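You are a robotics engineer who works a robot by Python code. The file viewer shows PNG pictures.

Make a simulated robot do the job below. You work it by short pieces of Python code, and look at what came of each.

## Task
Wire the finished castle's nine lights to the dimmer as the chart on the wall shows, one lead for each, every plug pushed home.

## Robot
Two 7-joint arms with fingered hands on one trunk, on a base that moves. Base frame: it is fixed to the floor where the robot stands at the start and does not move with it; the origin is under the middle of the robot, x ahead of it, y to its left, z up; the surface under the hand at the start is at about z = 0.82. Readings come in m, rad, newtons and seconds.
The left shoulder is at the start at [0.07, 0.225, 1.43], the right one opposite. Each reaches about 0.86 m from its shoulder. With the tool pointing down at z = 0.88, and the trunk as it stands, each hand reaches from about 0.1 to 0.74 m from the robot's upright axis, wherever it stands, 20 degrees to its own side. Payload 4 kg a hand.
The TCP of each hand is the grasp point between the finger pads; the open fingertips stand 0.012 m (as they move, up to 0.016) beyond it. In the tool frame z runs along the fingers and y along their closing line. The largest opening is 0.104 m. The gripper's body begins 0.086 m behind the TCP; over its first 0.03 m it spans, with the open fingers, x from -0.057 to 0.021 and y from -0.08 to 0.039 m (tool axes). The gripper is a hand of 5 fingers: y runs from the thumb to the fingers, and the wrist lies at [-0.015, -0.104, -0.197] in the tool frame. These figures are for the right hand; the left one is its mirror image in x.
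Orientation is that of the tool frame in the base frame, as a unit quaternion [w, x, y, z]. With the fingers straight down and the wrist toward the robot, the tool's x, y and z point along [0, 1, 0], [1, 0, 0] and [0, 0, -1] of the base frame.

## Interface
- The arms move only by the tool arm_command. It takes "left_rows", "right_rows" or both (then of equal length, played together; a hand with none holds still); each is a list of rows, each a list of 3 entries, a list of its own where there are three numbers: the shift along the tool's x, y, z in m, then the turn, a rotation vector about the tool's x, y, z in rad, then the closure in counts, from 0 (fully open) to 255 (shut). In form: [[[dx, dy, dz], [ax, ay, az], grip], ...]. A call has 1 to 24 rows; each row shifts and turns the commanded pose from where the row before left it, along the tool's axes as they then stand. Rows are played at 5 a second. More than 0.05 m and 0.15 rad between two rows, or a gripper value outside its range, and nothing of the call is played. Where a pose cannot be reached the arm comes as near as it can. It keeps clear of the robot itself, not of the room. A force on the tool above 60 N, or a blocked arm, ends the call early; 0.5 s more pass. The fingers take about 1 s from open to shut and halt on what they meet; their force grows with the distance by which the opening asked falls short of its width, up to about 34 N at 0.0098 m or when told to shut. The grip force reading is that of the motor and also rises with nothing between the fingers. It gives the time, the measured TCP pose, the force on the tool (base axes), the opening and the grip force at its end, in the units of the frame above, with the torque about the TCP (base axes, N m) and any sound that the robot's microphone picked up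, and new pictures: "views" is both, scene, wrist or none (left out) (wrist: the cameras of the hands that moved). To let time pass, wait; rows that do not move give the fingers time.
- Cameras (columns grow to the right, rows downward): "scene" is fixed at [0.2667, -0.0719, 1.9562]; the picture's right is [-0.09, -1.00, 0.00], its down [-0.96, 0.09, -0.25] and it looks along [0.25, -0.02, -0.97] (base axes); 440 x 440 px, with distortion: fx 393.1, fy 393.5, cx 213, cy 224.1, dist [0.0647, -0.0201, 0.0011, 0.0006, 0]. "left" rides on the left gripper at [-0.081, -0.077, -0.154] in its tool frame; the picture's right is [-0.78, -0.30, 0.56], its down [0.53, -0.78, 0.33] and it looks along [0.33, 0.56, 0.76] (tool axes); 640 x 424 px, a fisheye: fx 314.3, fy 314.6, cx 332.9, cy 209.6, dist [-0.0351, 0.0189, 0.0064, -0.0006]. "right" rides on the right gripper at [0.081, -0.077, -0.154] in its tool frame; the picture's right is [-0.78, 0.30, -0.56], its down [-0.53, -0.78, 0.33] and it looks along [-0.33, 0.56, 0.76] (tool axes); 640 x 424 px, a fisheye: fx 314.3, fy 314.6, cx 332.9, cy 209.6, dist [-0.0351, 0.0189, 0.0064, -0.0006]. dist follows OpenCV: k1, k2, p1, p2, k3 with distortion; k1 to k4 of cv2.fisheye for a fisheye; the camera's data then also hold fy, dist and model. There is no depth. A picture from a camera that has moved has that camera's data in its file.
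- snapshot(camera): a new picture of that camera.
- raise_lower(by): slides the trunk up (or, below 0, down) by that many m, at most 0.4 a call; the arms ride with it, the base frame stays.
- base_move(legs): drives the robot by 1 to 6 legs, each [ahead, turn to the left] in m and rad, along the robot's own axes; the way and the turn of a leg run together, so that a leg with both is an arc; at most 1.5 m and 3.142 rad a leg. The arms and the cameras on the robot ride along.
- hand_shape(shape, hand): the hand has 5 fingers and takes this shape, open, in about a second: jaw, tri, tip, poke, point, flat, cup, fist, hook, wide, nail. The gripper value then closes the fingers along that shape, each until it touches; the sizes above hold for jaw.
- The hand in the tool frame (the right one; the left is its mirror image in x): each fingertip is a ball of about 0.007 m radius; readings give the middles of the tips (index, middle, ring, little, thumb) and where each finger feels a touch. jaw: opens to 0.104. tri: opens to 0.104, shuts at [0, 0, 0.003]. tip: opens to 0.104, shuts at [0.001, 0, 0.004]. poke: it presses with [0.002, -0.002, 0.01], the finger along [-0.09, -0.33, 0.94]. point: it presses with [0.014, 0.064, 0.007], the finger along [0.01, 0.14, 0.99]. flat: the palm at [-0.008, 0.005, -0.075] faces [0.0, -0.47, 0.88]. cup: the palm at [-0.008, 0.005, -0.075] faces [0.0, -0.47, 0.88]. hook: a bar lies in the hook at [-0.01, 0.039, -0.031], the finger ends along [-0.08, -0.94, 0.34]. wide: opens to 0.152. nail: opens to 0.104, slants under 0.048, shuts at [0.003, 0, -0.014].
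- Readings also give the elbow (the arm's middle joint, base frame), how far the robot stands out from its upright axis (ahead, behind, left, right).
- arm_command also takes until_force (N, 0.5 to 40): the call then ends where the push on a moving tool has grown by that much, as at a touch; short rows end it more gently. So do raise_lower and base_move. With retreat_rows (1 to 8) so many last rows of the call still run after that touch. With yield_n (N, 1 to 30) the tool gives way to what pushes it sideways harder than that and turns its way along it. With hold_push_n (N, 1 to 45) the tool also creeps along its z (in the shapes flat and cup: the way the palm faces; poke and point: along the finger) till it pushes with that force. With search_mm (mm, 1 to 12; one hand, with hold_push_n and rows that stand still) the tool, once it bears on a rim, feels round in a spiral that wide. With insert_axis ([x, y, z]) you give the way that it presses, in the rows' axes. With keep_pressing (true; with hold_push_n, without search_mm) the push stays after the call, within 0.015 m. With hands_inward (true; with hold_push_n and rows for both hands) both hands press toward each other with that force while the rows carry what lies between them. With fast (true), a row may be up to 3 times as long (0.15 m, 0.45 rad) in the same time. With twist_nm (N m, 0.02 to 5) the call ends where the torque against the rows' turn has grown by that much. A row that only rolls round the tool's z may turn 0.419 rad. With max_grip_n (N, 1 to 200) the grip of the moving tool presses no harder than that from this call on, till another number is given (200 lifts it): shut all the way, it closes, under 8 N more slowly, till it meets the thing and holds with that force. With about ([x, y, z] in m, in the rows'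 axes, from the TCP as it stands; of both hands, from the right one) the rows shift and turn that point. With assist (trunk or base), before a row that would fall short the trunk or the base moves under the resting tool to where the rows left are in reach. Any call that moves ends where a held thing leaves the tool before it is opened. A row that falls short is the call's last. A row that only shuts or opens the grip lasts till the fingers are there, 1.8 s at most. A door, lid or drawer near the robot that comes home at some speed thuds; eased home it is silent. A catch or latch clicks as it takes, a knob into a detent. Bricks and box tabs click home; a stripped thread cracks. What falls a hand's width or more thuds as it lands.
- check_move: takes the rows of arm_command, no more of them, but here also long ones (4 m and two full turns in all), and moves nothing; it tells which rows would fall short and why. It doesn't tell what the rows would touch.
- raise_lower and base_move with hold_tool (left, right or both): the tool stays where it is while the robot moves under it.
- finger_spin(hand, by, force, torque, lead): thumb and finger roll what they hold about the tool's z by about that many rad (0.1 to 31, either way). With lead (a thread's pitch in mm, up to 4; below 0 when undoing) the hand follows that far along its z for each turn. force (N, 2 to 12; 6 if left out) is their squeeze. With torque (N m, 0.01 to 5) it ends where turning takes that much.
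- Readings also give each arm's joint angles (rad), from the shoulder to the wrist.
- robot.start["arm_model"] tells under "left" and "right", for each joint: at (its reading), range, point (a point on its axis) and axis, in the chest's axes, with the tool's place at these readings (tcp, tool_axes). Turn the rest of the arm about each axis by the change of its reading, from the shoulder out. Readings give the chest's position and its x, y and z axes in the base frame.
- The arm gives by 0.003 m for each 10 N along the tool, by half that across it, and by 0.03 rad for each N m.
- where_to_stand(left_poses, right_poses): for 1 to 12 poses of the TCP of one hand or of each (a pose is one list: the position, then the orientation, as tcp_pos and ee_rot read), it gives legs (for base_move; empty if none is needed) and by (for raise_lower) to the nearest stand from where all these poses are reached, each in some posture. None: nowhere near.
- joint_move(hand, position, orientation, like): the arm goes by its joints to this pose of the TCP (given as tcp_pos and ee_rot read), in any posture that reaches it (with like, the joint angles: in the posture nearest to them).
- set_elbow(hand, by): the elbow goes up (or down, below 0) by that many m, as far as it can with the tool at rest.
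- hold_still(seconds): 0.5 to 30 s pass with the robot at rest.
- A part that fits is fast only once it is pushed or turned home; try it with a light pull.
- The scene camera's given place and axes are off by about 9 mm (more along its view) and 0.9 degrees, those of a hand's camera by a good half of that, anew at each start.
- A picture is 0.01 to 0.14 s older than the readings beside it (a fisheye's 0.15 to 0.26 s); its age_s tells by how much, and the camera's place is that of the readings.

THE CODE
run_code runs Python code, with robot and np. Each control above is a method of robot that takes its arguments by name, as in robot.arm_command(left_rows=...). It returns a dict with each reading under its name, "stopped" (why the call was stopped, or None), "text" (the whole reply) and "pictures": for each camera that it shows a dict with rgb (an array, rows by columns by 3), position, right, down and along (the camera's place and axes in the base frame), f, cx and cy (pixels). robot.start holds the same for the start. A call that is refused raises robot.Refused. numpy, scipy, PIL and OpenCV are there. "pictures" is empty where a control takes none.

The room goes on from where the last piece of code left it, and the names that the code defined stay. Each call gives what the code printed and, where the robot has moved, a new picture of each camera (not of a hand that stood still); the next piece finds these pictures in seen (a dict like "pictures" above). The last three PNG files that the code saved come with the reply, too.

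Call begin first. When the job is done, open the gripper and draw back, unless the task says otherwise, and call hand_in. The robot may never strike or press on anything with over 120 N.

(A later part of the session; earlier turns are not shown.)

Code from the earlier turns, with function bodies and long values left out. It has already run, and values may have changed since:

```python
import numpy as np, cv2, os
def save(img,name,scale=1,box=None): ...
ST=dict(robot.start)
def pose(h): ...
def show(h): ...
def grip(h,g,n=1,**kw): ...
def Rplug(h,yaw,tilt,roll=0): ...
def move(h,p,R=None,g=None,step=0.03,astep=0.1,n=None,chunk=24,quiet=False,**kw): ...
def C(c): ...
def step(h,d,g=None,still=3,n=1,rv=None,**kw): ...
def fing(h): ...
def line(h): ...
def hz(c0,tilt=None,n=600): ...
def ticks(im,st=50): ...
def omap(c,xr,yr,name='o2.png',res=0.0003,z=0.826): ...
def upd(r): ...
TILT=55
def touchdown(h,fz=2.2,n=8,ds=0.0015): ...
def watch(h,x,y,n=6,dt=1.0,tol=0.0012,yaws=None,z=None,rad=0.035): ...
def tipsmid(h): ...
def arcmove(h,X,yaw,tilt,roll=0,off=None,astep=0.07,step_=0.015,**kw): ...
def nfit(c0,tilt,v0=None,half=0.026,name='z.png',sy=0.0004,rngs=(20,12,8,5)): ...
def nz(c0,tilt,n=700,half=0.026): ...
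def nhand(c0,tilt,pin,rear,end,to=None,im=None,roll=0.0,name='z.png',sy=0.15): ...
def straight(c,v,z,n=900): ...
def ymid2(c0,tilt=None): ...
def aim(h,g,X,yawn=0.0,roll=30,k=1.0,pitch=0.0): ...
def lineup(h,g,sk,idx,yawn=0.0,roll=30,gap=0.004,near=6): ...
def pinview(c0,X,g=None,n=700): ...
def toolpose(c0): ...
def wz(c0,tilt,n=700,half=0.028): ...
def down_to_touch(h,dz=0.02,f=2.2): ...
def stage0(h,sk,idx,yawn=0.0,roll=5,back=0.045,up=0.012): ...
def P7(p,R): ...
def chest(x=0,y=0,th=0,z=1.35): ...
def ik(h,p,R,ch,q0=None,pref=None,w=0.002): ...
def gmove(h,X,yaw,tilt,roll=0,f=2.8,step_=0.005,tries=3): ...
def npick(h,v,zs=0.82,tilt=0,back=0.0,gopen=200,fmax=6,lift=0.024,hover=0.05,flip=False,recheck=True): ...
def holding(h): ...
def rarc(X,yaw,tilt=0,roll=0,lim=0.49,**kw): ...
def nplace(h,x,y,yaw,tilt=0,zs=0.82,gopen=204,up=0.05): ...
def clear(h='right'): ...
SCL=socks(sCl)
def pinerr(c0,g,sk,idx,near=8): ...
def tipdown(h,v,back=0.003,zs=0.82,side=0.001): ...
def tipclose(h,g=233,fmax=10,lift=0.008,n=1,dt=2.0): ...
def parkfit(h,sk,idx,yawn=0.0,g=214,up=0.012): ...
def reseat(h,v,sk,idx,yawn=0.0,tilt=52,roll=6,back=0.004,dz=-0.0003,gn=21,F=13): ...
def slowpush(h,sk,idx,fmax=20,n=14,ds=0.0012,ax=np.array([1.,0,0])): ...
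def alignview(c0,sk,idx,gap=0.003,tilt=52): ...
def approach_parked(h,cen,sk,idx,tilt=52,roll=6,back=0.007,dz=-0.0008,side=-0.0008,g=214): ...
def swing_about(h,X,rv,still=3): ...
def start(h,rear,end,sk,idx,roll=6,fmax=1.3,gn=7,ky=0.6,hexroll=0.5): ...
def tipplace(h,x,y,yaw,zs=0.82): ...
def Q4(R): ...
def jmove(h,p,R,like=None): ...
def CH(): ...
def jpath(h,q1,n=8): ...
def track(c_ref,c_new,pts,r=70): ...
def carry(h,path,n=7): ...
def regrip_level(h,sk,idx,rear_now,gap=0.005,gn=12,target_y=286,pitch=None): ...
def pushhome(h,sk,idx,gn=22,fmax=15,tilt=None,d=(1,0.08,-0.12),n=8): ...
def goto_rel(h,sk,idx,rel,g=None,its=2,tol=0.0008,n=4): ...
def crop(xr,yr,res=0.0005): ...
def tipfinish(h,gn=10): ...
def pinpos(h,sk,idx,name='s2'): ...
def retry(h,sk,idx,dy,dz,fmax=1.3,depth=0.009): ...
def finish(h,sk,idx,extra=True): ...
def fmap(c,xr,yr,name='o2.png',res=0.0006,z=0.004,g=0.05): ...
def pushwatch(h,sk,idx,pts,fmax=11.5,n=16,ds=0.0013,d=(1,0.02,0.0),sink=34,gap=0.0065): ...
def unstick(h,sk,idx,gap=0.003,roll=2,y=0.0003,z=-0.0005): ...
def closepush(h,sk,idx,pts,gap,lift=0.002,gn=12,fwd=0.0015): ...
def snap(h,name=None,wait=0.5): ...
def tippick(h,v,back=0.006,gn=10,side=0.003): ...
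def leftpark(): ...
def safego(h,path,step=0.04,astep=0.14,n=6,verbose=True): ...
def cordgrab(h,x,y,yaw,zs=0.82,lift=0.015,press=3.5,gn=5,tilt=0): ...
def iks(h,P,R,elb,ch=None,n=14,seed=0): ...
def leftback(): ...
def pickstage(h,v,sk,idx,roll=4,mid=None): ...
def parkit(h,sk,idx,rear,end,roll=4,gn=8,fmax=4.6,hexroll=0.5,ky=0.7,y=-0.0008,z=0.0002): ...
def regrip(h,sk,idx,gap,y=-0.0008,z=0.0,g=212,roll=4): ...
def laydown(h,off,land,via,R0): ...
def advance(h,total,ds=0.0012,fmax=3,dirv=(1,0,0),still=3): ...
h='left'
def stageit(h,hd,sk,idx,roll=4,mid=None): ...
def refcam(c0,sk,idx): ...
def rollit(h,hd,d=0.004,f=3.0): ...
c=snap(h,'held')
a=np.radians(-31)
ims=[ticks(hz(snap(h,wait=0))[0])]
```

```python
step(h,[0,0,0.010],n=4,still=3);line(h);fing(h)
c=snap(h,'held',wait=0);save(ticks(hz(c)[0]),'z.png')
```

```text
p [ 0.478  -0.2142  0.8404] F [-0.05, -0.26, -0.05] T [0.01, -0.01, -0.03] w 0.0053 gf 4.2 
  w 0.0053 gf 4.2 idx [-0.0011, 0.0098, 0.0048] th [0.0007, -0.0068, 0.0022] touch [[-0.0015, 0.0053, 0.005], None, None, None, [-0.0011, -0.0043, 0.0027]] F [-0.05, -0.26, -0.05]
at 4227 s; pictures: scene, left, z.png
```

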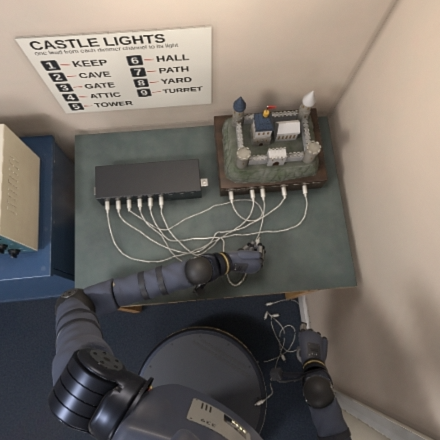

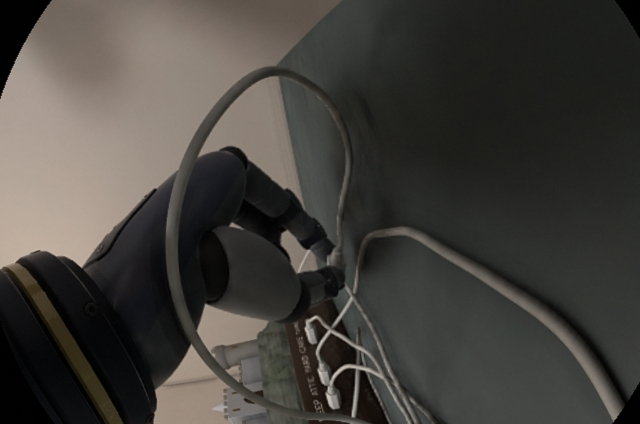

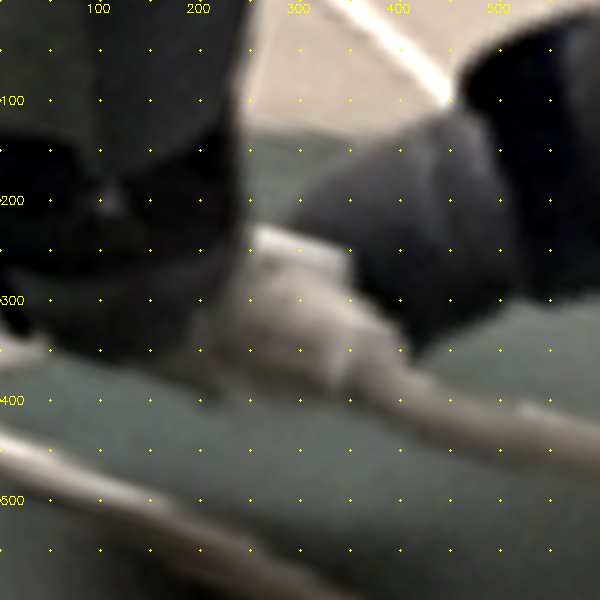

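```python
move(h,[0.47,-0.29,0.842],Rplug(h,-20,TILT,0),step=0.008,quiet=True);print(holding(h))
move(h,[0.47,-0.29,0.827],step=0.003,until_force=2.5)
grip(h,206,2);upd(robot.hold_still(seconds=1.0))
c0=snap(h,wait=0)
move(h,pose(h)[0]+[0,0,0.05],step=0.01,quiet=True)
c,d,ok=watch(h,0.48,-0.295);omap(c,(0.36,0.6),(-0.42,-0.18),res=0.0004);save(c0['rgb'],'n.png')
```

```text
True
left t=4234.2 p [ 0.4712 -0.2915  0.8312] F [0.9 0.3 0.8] w 0.0033 gf 6.0 elb [0.2705 0.1544 0.913 ] out [0.57, 0.27, 0.353, 0.497] stop stopped in row 6 (left hand): the force on the tool changed by as much as was asked; the commanded pose now lies on the row's line, as far along as the tool got
  t 4240 match 0.71 0.4875 -0.3020 -6
  t 4242 match 0.71 0.4880 -0.3020 -6
at 4242 s; pictures: scene, left, o2.png, n.png
```

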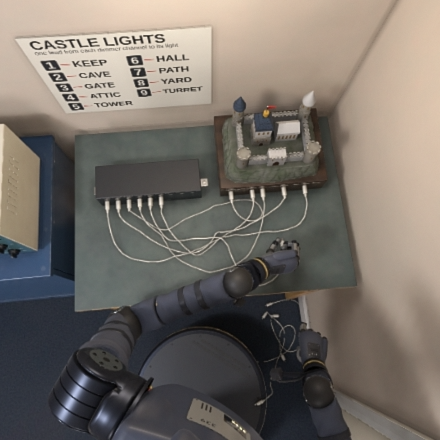

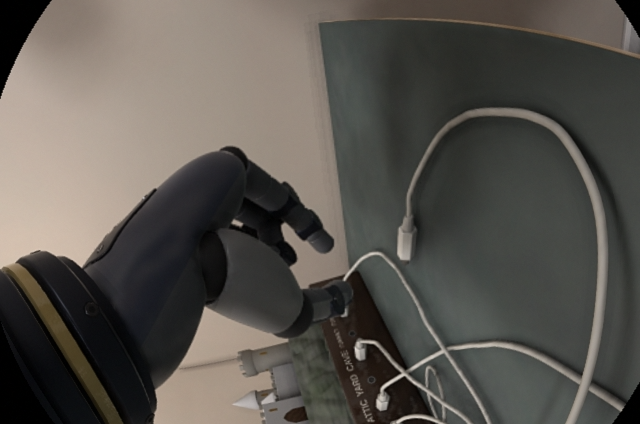

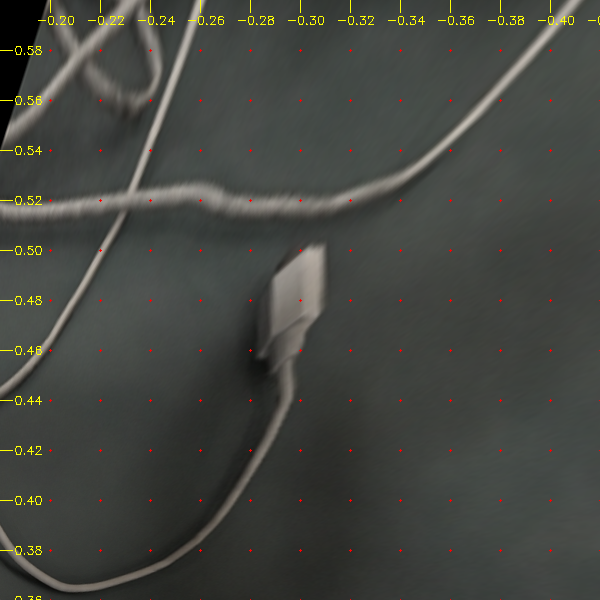

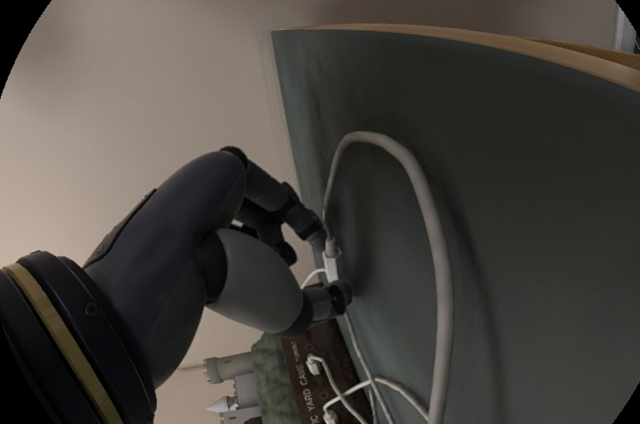

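```python
v=np.array([0.484,-0.300,0.8265,np.radians(-8),0,0])
ok=tipdown(h,v,back=0.006,side=0.000);print(ok,tipdown.v);fing(h)
if ok:
    if np.linalg.norm(ST[h+'_mean force'])<2.8: touchdown(h,3.2,n=3,ds=0.001)
    print(tipfinish(h,10))
```

```text
plug [ 0.4802 -0.2956  0.8265] [-4.5  0.  28.6] n [27] med 0.84
  p [ 0.4731 -0.2956  0.8301] F [-0.08, 0.07, 0.15] T [0.0, 0.02, 0.01] w 0.0194 gf 0.1 
  p [ 0.4731 -0.2952  0.8301] F [0.06, -0.16, 1.15] T [-0.03, -0.04, 0.0] w 0.0195 gf 3.6 
  p [ 0.4733 -0.2953  0.8298] F [0.09, -0.03, 2.84] T [-0.02, -0.02, 0.02] w 0.0198 gf 1.0 
  tips [ 0.4751 -0.3113  0.8275] [ 0.4772 -0.2794  0.828 ] [[-0.0033, 0.0165, 0.0126], None, None, None, [-0.0035, -0.0192, 0.0115]]
True [ 0.4802 -0.2956  0.8265 -0.0778  0.      0.5   ]
  w 0.0198 gf 1.0 idx [-0.0001, 0.0158, 0.0038] th [0.0, -0.0162, 0.0032] touch [[-0.0033, 0.0165, 0.0126], None, None, None, [-0.0035, -0.0192, 0.0115]] F [0.09, -0.03, 2.84]
  p [ 0.4726 -0.2952  0.8301] F [-0.73, -0.3, 3.55] T [-0.04, -0.05, -0.01] w 0.0051 gf 3.7 
  p [ 0.4733 -0.2939  0.8296] F None T [-0.02, -0.02, 0.04] w 0.0057 gf 0.1 stopped in row 2 (left hand): the held thing left the tool; the commanded pose is now the measured one
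  w 0.0057 gf 0.1 idx [-0.0009, 0.0111, 0.0046] th [0.0009, -0.0117, 0.0033] touch [[-0.0028, 0.0145, 0.0133], None, None, None, None] F None
False
at 4259 s; pictures: scene, left, f.png, z.png, n.png
```

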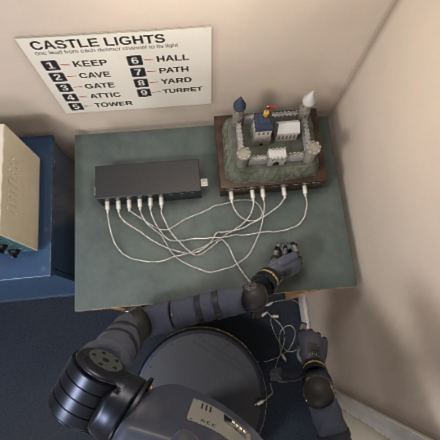

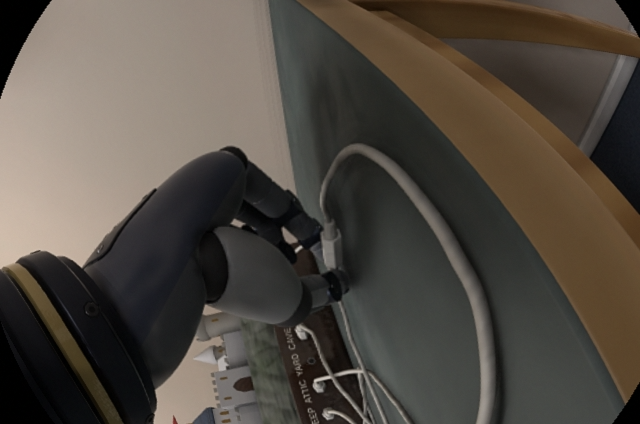

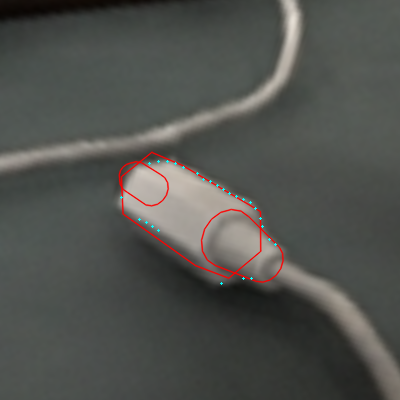

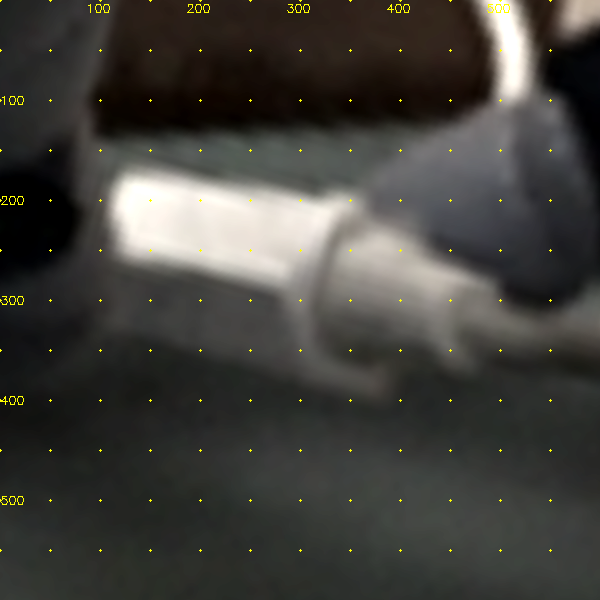

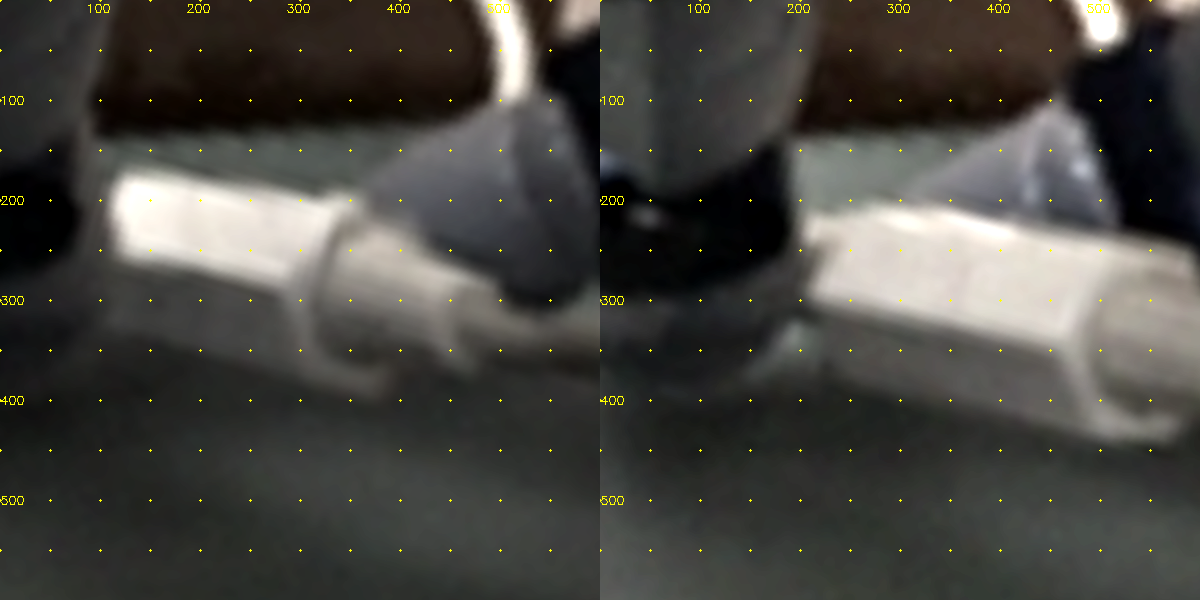

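```python
step(h,[0.002,0,0.012],n=3,still=1);grip(h,206,2)
move(h,[0.45,-0.295,0.88],step=0.012,quiet=True)
c,d,ok=watch(h,0.465,-0.297)
v=np.array([d[1]-0.004,d[2]+0.002,0.8265,np.radians(d[3]),0,0])
ok=tipdown(h,v,back=0.007,side=0.001);print(ok,tipdown.v);fing(h)
```

```text
t 4266 match 0.82 0.4720 -0.3010 0
  t 4268 match 0.82 0.4720 -0.3010 0
plug [ 0.4567 -0.2963  0.8265] [ 1.3  0.  28.6] n [38] med 0.82
it has moved
False [ 0.4567 -0.2963  0.8265  0.0223  0.      0.5   ]
  w 0.0209 gf 0.0 idx [0.0, 0.0155, 0.0048] th [-0.0007, -0.0185, 0.0028] touch None F [0.11, -0.03, -0.13]
at 4271 s; pictures: scene, left, f.png
```

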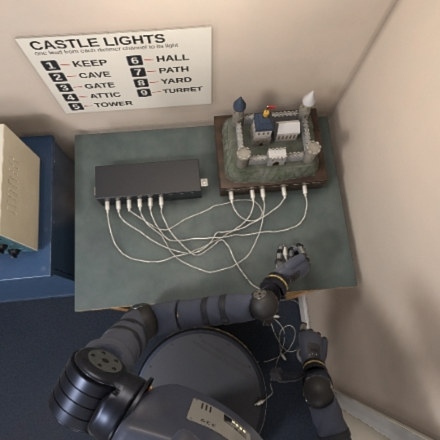

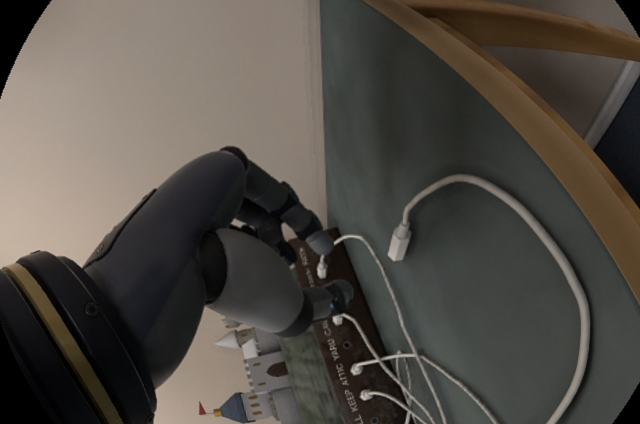

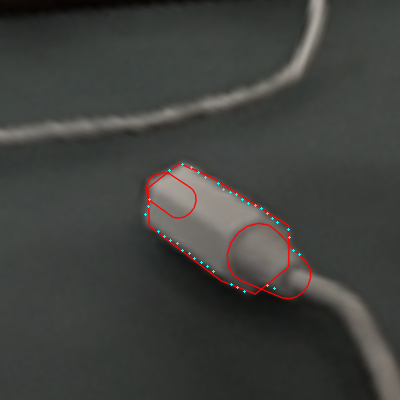

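```python
v=np.array([0.4567,-0.2963,0.8265,np.radians(1),0,0])
ok=tipdown(h,v,back=0.007,side=0.002);print(ok,tipdown.v);fing(h)
```

```text
plug [ 0.4629 -0.2993  0.8265] [ 1.8  0.  28.6] n [34] med 0.56
  p [ 0.454  -0.2979  0.8308] F [0.26, -0.13, 0.15] T [0.01, 0.0, -0.01] w 0.0209 gf 0.0 
  p [ 0.4541 -0.2978  0.8308] F [-0.09, 0.18, 0.15] T [-0.03, -0.03, 0.0] w 0.0209 gf 0.1 
  p [ 0.4539 -0.2983  0.8291] F [-0.09, 0.11, 0.09] T [0.02, 0.01, -0.03] w 0.0209 gf 0.0 
  p [ 0.4534 -0.298   0.8287] F [-0.1, 0.34, 2.11] T [0.0, -0.03, 0.0] w 0.0184 gf 0.0 
  tips [ 0.4577 -0.3134  0.826 ] [ 0.4548 -0.2795  0.8265] [[-0.003, 0.0177, 0.0133], None, None, None, None]
True [ 0.4629 -0.2993  0.8265  0.0306  0.      0.5   ]
  w 0.0184 gf 0.0 idx [0.0, 0.0155, 0.0048] th [-0.0007, -0.0185, 0.0028] touch [[-0.003, 0.0177, 0.0133], None, None, None, None] F [-0.1, 0.34, 2.11]
at 4283 s; pictures: scene, left, f.png, z.png
```

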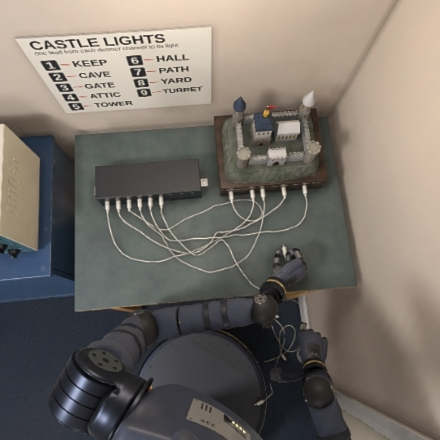

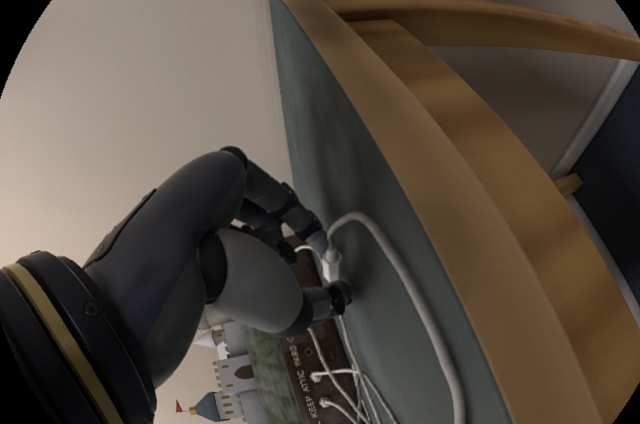

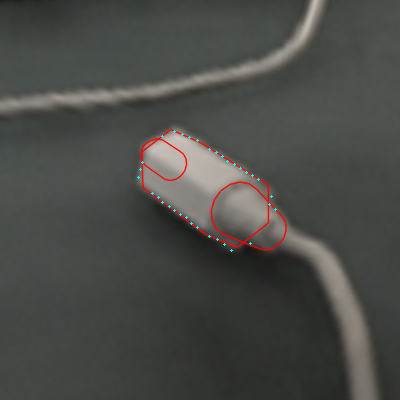

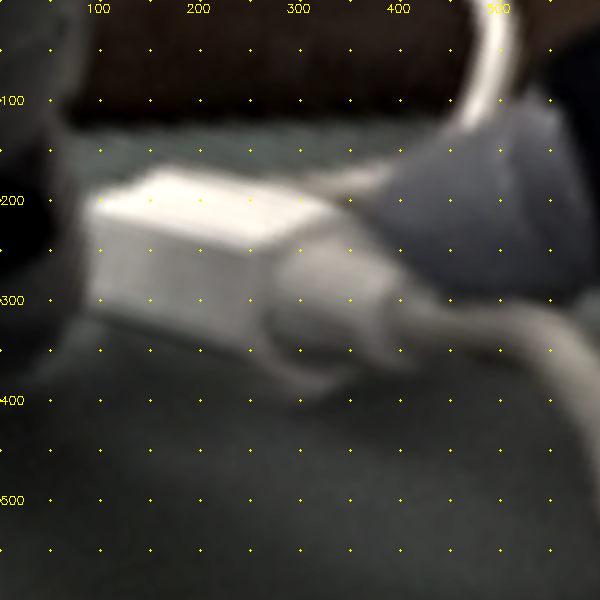

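```python
touchdown(h,2.8,n=2,ds=0.0007)
ok=tipfinish(h,10);print(ok)
if ok:
    grip(h,255,2);print(stageit(h,0,SCL,1,roll=3,mid=[([0.53,-0.24,0.878],Rplug(h,0,53,3))]));show(h)
```

```text
p [ 0.4535 -0.2974  0.8286] F [-0.32, -0.03, 4.19] T [-0.01, -0.03, 0.01] w 0.0184 gf 0.6 
  tips [ 0.4561 -0.3091  0.8264] [ 0.4547 -0.28    0.8276] [[-0.0041, 0.0128, 0.0112], None, None, None, [-0.0031, -0.0199, 0.0122]]
  p [ 0.4547 -0.2985  0.8295] F [-0.39, -2.12, 4.33] T [-0.05, 0.01, 0.0] w 0.0155 gf 10.2 
  p [ 0.4558 -0.2971  0.838 ] F [0.01, -0.15, 0.31] T [0.0, -0.01, 0.01] w 0.0155 gf 4.6 
  w 0.0155 gf 4.6 idx [-0.0006, 0.0107, 0.0033] th [0.0, -0.0122, 0.0016] touch [[-0.0022, 0.0062, 0.0021], None, None, None, [-0.0026, -0.0067, 0.0024]] F [0.01, -0.15, 0.31]
True
  w 0.0155 gf 4.2 idx [-0.0006, 0.0107, 0.0033] th [-0.0002, -0.012, 0.0023] touch [[-0.002, 0.0056, 0.0038], None, None, None, [-0.0008, -0.0059, 0.0035]] F [0.09, -0.12, -0.37]
[0.309, 0.527, -0.689, 1.902, -0.105, -0.956, -0.386]
   left elbow [0.3581, 0.2125, 0.9601] wrist [ 0.427 -0.089  1.007] cam [ 0.407 -0.11   0.903] tcp [ 0.58  -0.186  0.877]
True
left t=4300.4 p [ 0.5797 -0.1861  0.8768] F [-0.7  0.4  0.7] w 0.0155 gf 4.6 elb [0.3614 0.2109 0.9559] out [0.601, 0.27, 0.457, 0.497] stop None
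at 4301 s; pictures: scene, left, n.png, z.png
```

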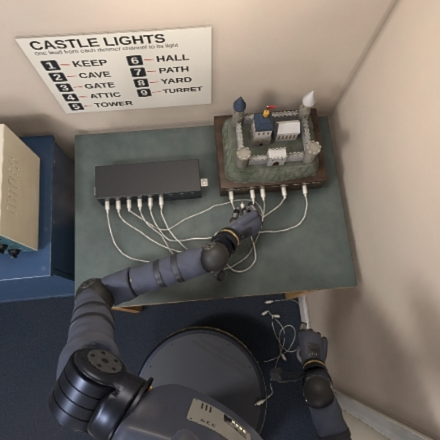

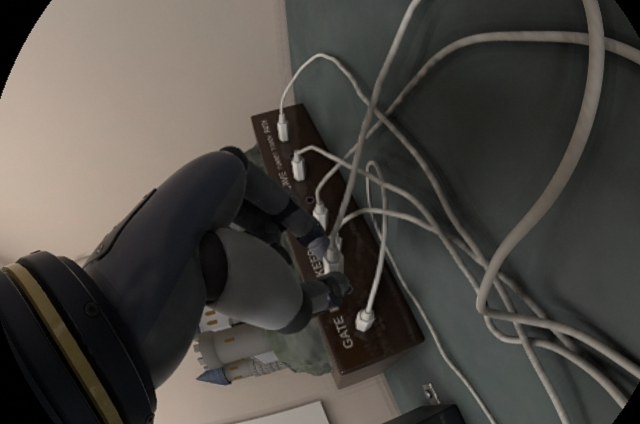

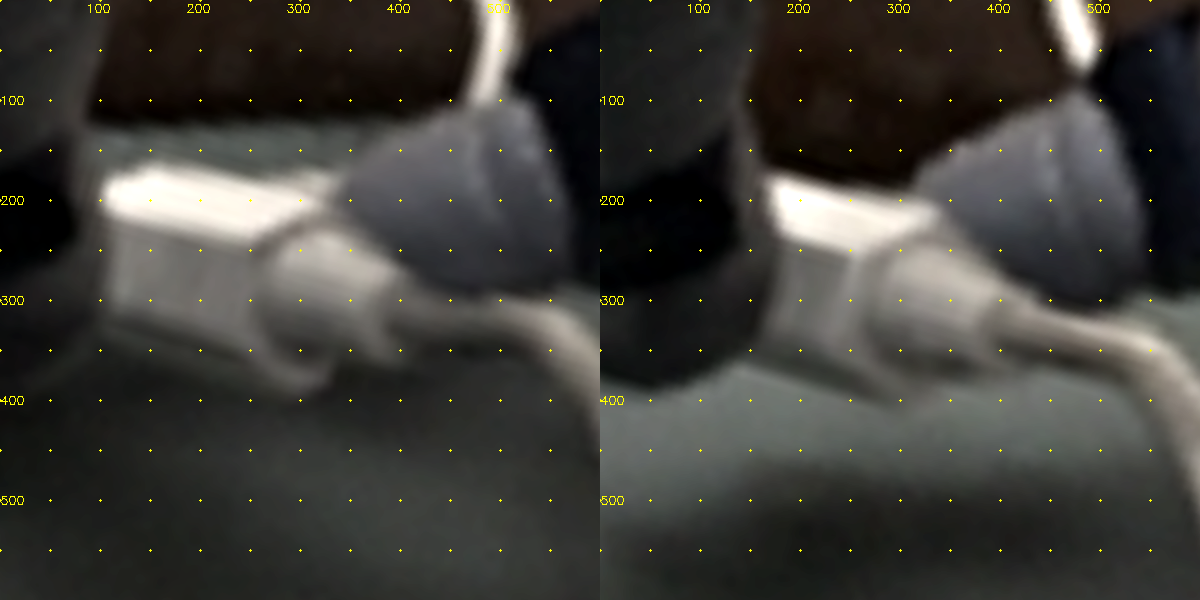

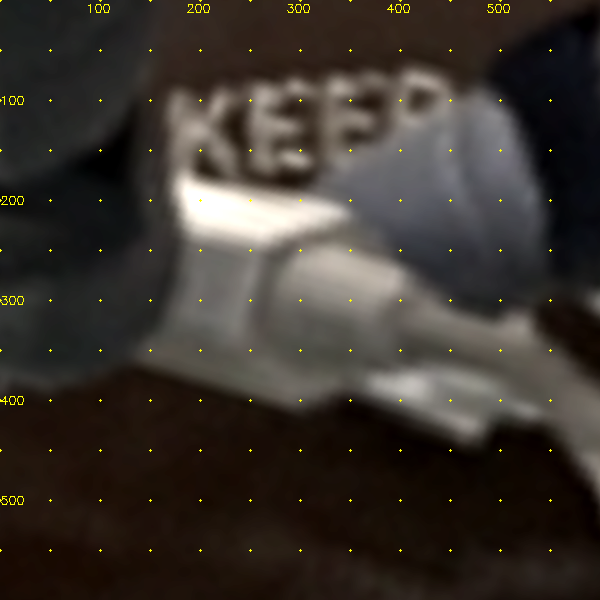

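```python
rear,end=(324,305),(408,325)
res=start(h,rear,end,SCL,1,roll=3,gn=10,hexroll=0.5,ky=0.7);q,c=pinpos(h,SCL,1);print(res,(q*1000).round(1));fing(h)
save(alignview(c,SCL,1,0.0065,TILT),'n.png')
```

```text
track [(2, 11, 0.95), (3, 6, 0.94)]
centre [ 4.8  0.2 -4. ] yaw,pitch [ 1.6 -2. ] pin [26.1  0.7 -4.8] axis above tips -1.7, centre ahead of tips 3.2
no rings
  track [(-9, -7, 0.93), (-20, -8, 0.83)]
  err mm [ 0.7 -0.3 -0.8]
  p [ 0.6131 -0.188   0.8647] F [-0.07, 0.24, -0.09] T [-0.04, 0.02, -0.02] w 0.0102 gf 4.5 
  p [ 0.6151 -0.1881  0.8641] F [0.14, -0.18, -0.25] T [-0.01, -0.03, 0.0] w 0.0102 gf 4.7 
  p [ 0.6174 -0.1879  0.8649] F [-0.51, -0.33, -0.23] T [-0.01, -0.02, -0.03] w 0.01 gf 4.6 
  p [ 0.6174 -0.1886  0.8641] F [-1.62, -0.35, -0.45] T [-0.02, 0.0, 0.0] w 0.0099 gf 4.3 
no rings
force pin past first touch (mm) [ 3.7 -1.1 -0.5]
no rings
  ideal rear,end [[271.0, 309.0], [351.0, 324.0]] TCP-socket [-22.5  -2.5   3.3]
no rings
force [ 3.8 -2.1 -0.5]
  w 0.0099 gf 4.3 idx [-0.0003, 0.0103, 0.0042] th [0.0, -0.0111, 0.0017] touch [[-0.0017, 0.006, 0.0036], None, None, None, [-0.0025, -0.0052, 0.0042]] F [-1.62, -0.35, -0.45]
no rings
  ideal rear,end [[298.0, 314.0], [381.0, 329.0]] TCP-socket [-22.4  -2.5   3.3]
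at 4315 s; pictures: scene, left, f.png, z.png, n.png
```

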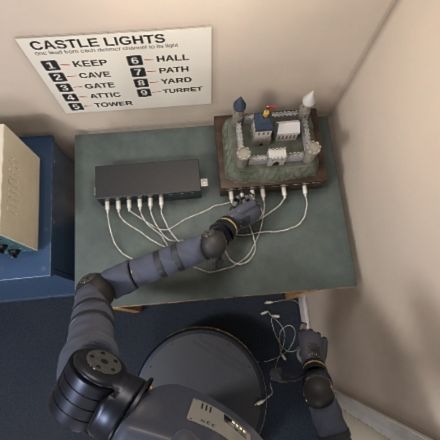

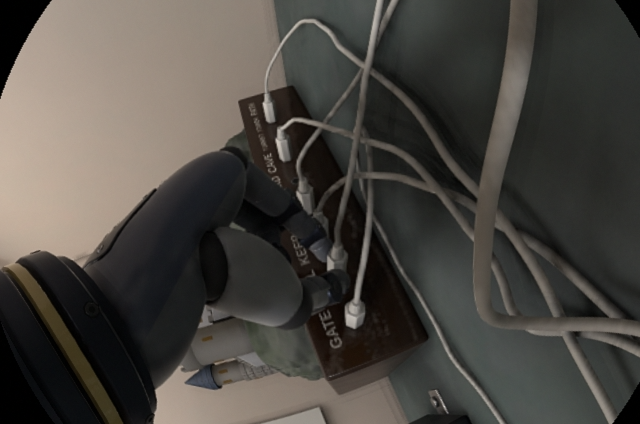

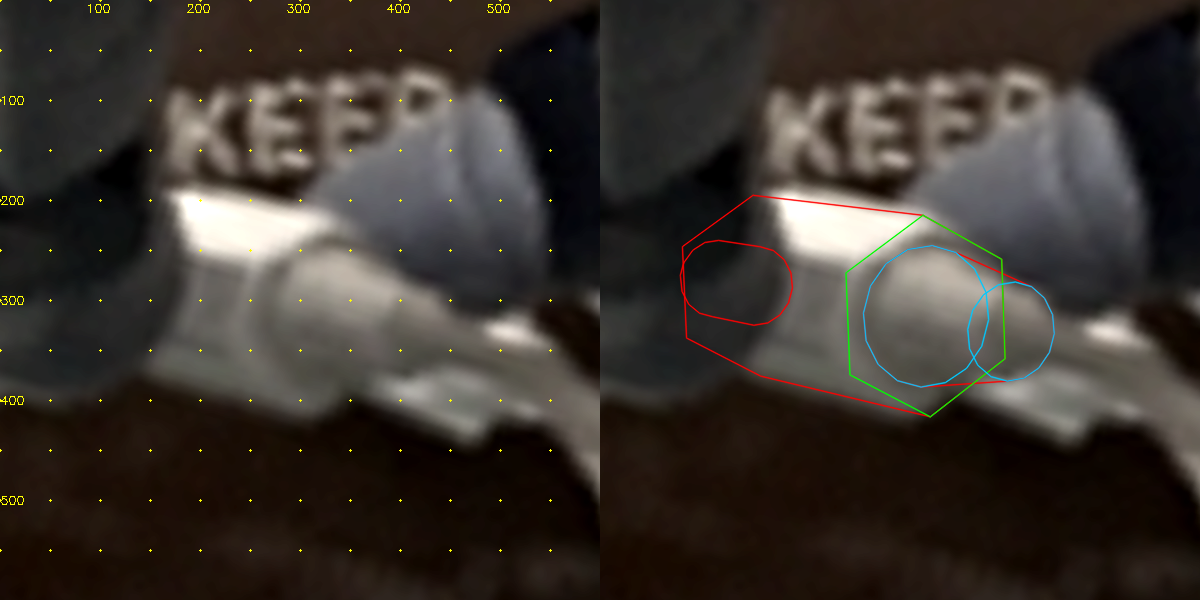

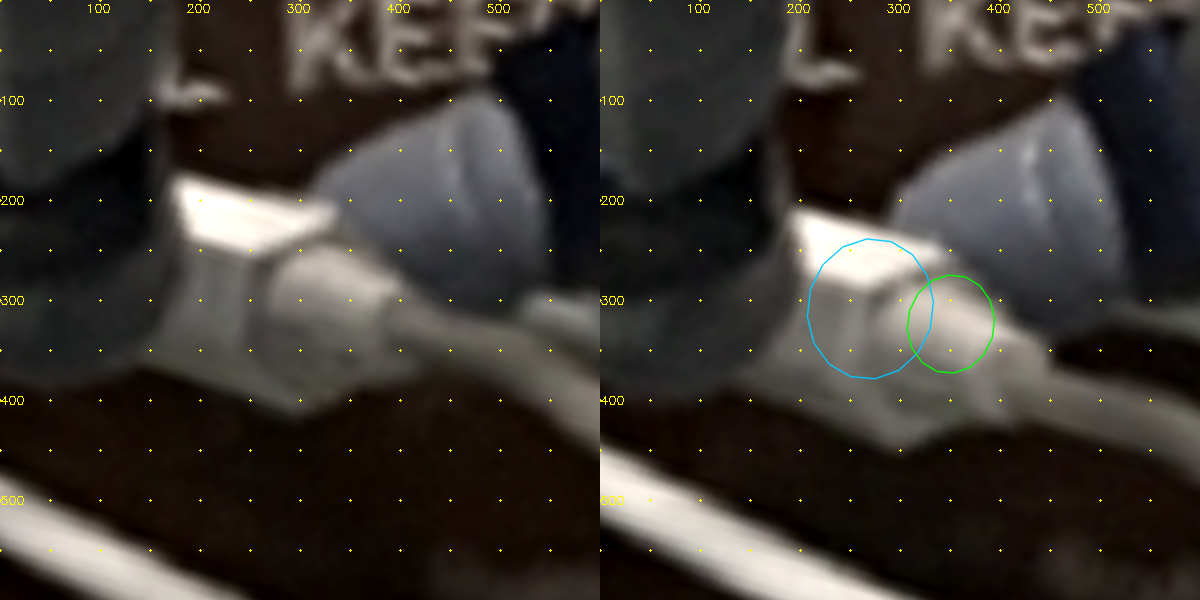

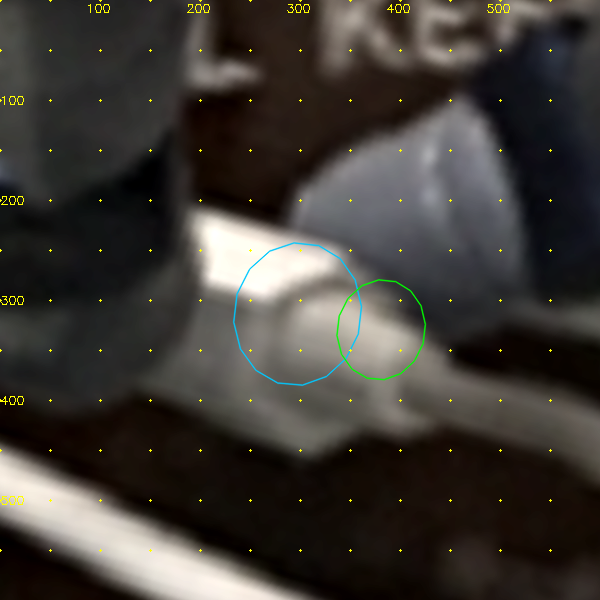

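```python
step(h,[-0.0008,0,0.0025],n=2,still=1);line(h)
ims=[alignview(snap(h,wait=0),SCL,1,0.0065,TILT)]
step(h,[-0.012,0,0],n=5,still=1);line(h);print(holding(h))
ims.append(ticks(hz(snap(h,'held',wait=0))[0]));save(np.hstack(ims),'z.png')
if holding(h):
    move(h,[0.54,-0.17,0.865],Rplug(h,0,TILT,0),step=0.015,quiet=True);print(holding(h))
    c=snap(h,'N1',wait=0);omap(c,(0.38,0.6),(-0.30,-0.04),res=0.0004,z=0.822)
```

```text
p [ 0.6179 -0.1895  0.8666] F None T [-0.03, 0.03, -0.04] w 0.0084 gf 4.4 
no rings
  ideal rear,end [[308.0, 345.0], [391.0, 362.0]] TCP-socket [-23.4  -1.5   5.4]
  p [ 0.605  -0.1879  0.8665] F None T [0.03, -0.01, 0.03] w 0.0092 gf 4.3 
True
True
at 4324 s; pictures: scene, left, z.png, o2.png
```

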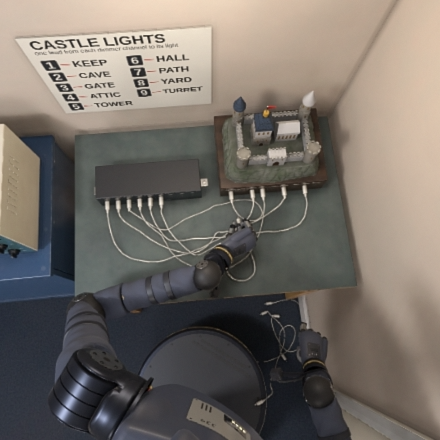

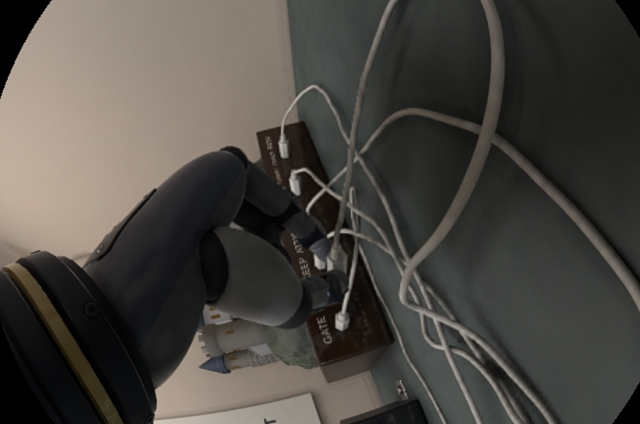

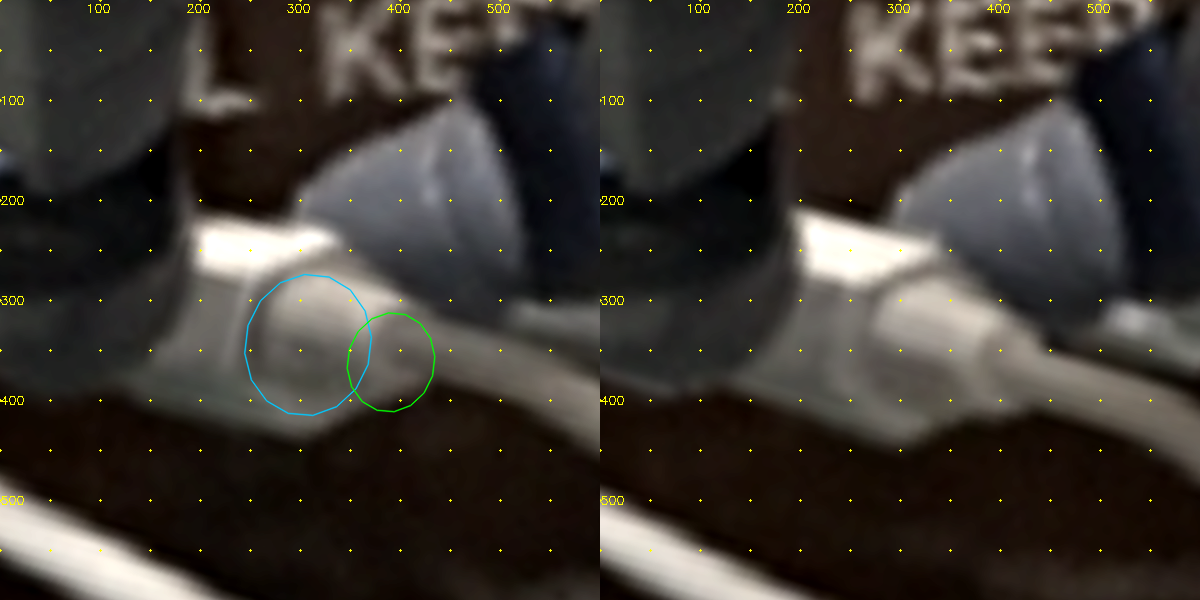

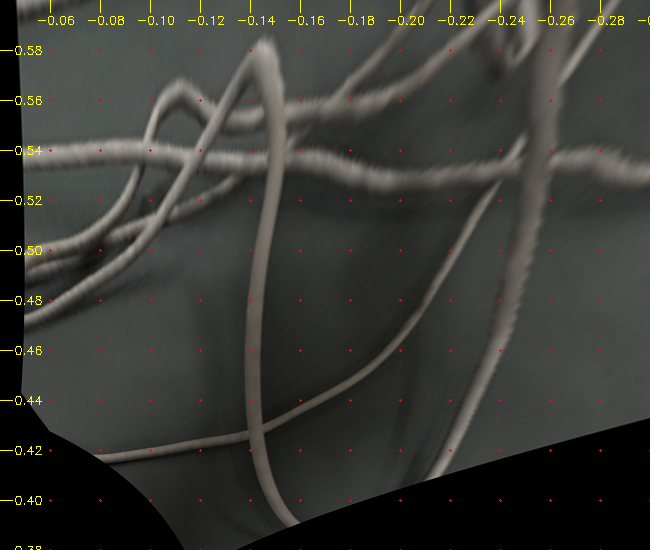

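```python
move(h,[0.53,-0.24,0.865],Rplug(h,0,TILT,0),step=0.012,quiet=True)
move(h,[0.527,-0.300,0.85],Rplug(h,3,TILT,0),step=0.012,quiet=True);print(holding(h))
c=snap(h,'N1',wait=0);omap(c,(0.46,0.6),(-0.38,-0.22),res=0.0003,z=0.824)
move(h,[0.527,-0.300,0.838],step=0.004,quiet=True)
ims=[ticks(hz(snap(h,wait=0.5))[0])]
touchdown(h,1.2,n=9,ds=0.001);ims.append(ticks(hz(snap(h,wait=0))[0]))
save(np.hstack(ims),'n.png');show(h)
```

```text
True
  p [ 0.5273 -0.299   0.8379] F [0.32, -0.1, 0.44] T [0.02, 0.02, -0.01] w 0.0092 gf 4.7 
  p [ 0.5289 -0.3012  0.8363] F [-0.14, -0.05, 0.07] T [0.04, 0.03, -0.05] w 0.0092 gf 3.4 
  p [ 0.5267 -0.2991  0.835 ] F [0.17, 0.26, -0.13] T [-0.02, 0.02, 0.03] w 0.0092 gf 4.2 
  p [ 0.5279 -0.3009  0.8341] F [0.22, -0.11, 0.24] T [0.02, 0.0, 0.02] w 0.0093 gf 4.6 
  p [ 0.5273 -0.3004  0.8337] F [0.29, -0.04, 0.39] T [0.0, 0.02, 0.02] w 0.0075 gf 4.5 
  p [ 0.5282 -0.3005  0.8326] F [-0.46, -0.11, 0.93] T [0.01, 0.0, 0.01] w 0.0075 gf 4.4 
  p [ 0.5281 -0.3004  0.8321] F [0.85, -0.01, 2.19] T [0.01, -0.03, 0.02] w 0.0085 gf 4.7 
  tips [ 0.5314 -0.31    0.829 ] [ 0.5303 -0.2897  0.8303] [[-0.0022, 0.0063, 0.0043], None, None, None, [-0.0013, -0.0051, 0.0046]]
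left t=4340.9 p [ 0.5281 -0.3004  0.8321] F [ 0.8 -0.8  0.8] w 0.0085 gf 4.7 elb [0.3077 0.0986 0.9293] out [0.624, 0.27, 0.329, 0.497] stop None
at 4341 s; pictures: scene, left, o2.png, n.png
```

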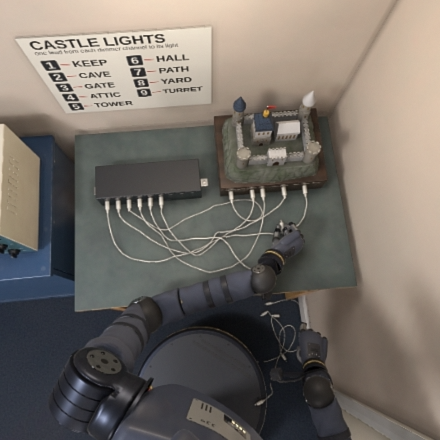

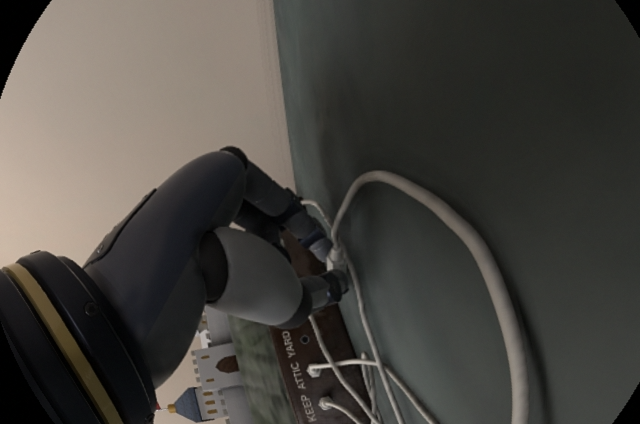

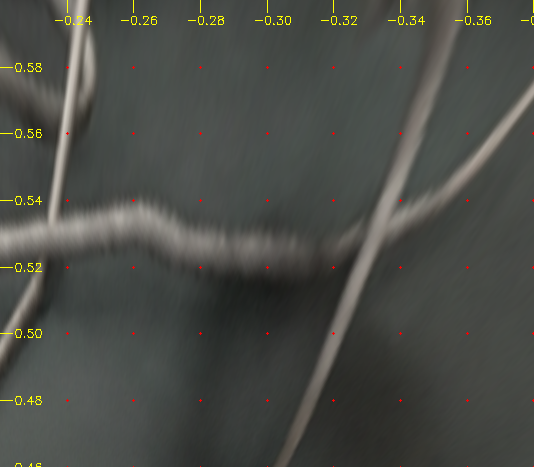

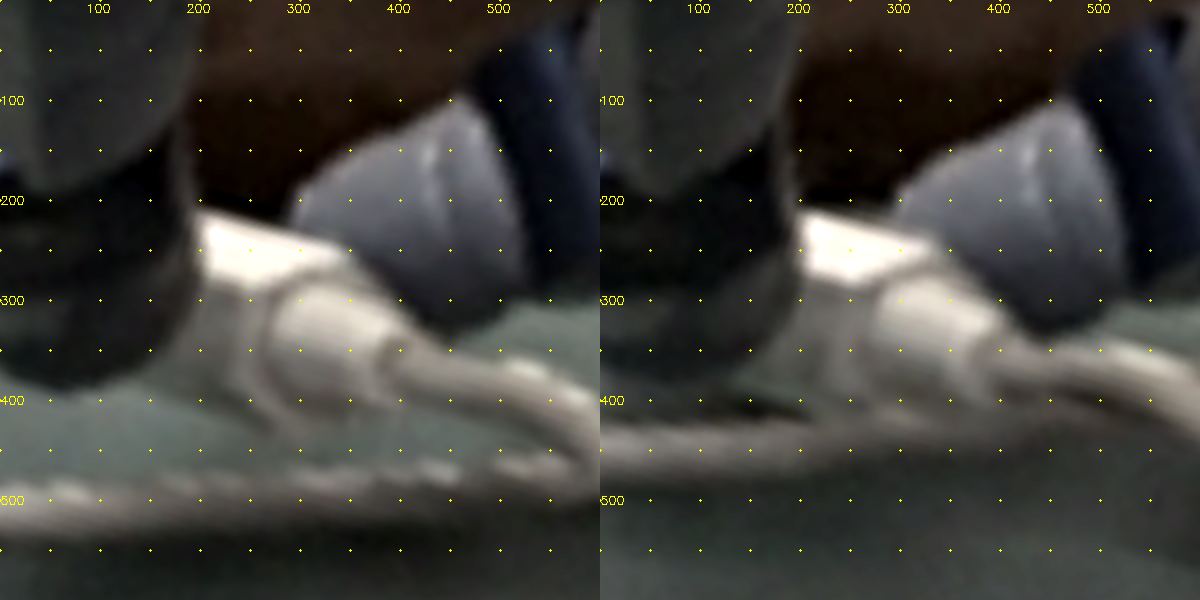

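```python
step(h,[0,0,0.007],n=2,still=1);step(h,[-0.0065,0,0],n=2,still=1);step(h,[0,0,-0.003],n=2,still=2)
touchdown(h,1.0,n=6,ds=0.001);ims=[ticks(hz(snap(h,wait=0))[0])]
grip(h,216,3);ims.append(ticks(hz(snap(h,wait=0))[0]))
touchdown(h,2.0,n=8,ds=0.001);ims.append(ticks(hz(snap(h,wait=0))[0]))
save(np.hstack(ims),'n.png');show(h)
```

```text
p [ 0.5215 -0.3006  0.834 ] F [0.12, 0.06, 0.48] T [0.03, 0.03, -0.01] w 0.0088 gf 4.5 
  p [ 0.5213 -0.3004  0.8345] F [0.24, 0.16, 0.79] T [-0.02, 0.01, -0.03] w 0.0088 gf 4.7 
  p [ 0.5213 -0.2994  0.8327] F [0.76, 0.04, 1.32] T [0.04, -0.01, -0.02] w 0.0088 gf 4.8 
  tips [ 0.5246 -0.309   0.8296] [ 0.5233 -0.288   0.8305] [[-0.0013, 0.0063, 0.0038], None, None, None, [-0.0019, -0.0049, 0.0042]]
  p [ 0.5215 -0.3005  0.8311] F [0.0, 0.04, -0.07] T [0.02, 0.0, 0.0] w 0.0165 gf 0.0 
  p [ 0.5209 -0.3     0.8307] F [-0.28, -0.23, 0.44] T [0.0, -0.02, -0.02] w 0.0165 gf 0.1 
  p [ 0.5229 -0.2998  0.8304] F [0.07, -0.4, 1.27] T [-0.04, -0.03, -0.01] w 0.0169 gf 0.0 
  p [ 0.5231 -0.3002  0.8301] F [-1.01, -0.11, 2.68] T [-0.07, 0.01, -0.01] w 0.0166 gf 0.0 
  tips [ 0.5276 -0.3145  0.8274] [ 0.5246 -0.2841  0.8284] [[-0.0026, 0.0168, 0.0128], None, None, None, None]
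left t=4357.9 p [ 0.5231 -0.3002  0.8301] F [-1.4  0.7  3.5] w 0.0166 gf 0.0 elb [0.2985 0.0972 0.9257] out [0.622, 0.27, 0.327, 0.497] stop None
at 4359 s; pictures: scene, left, n.png
```

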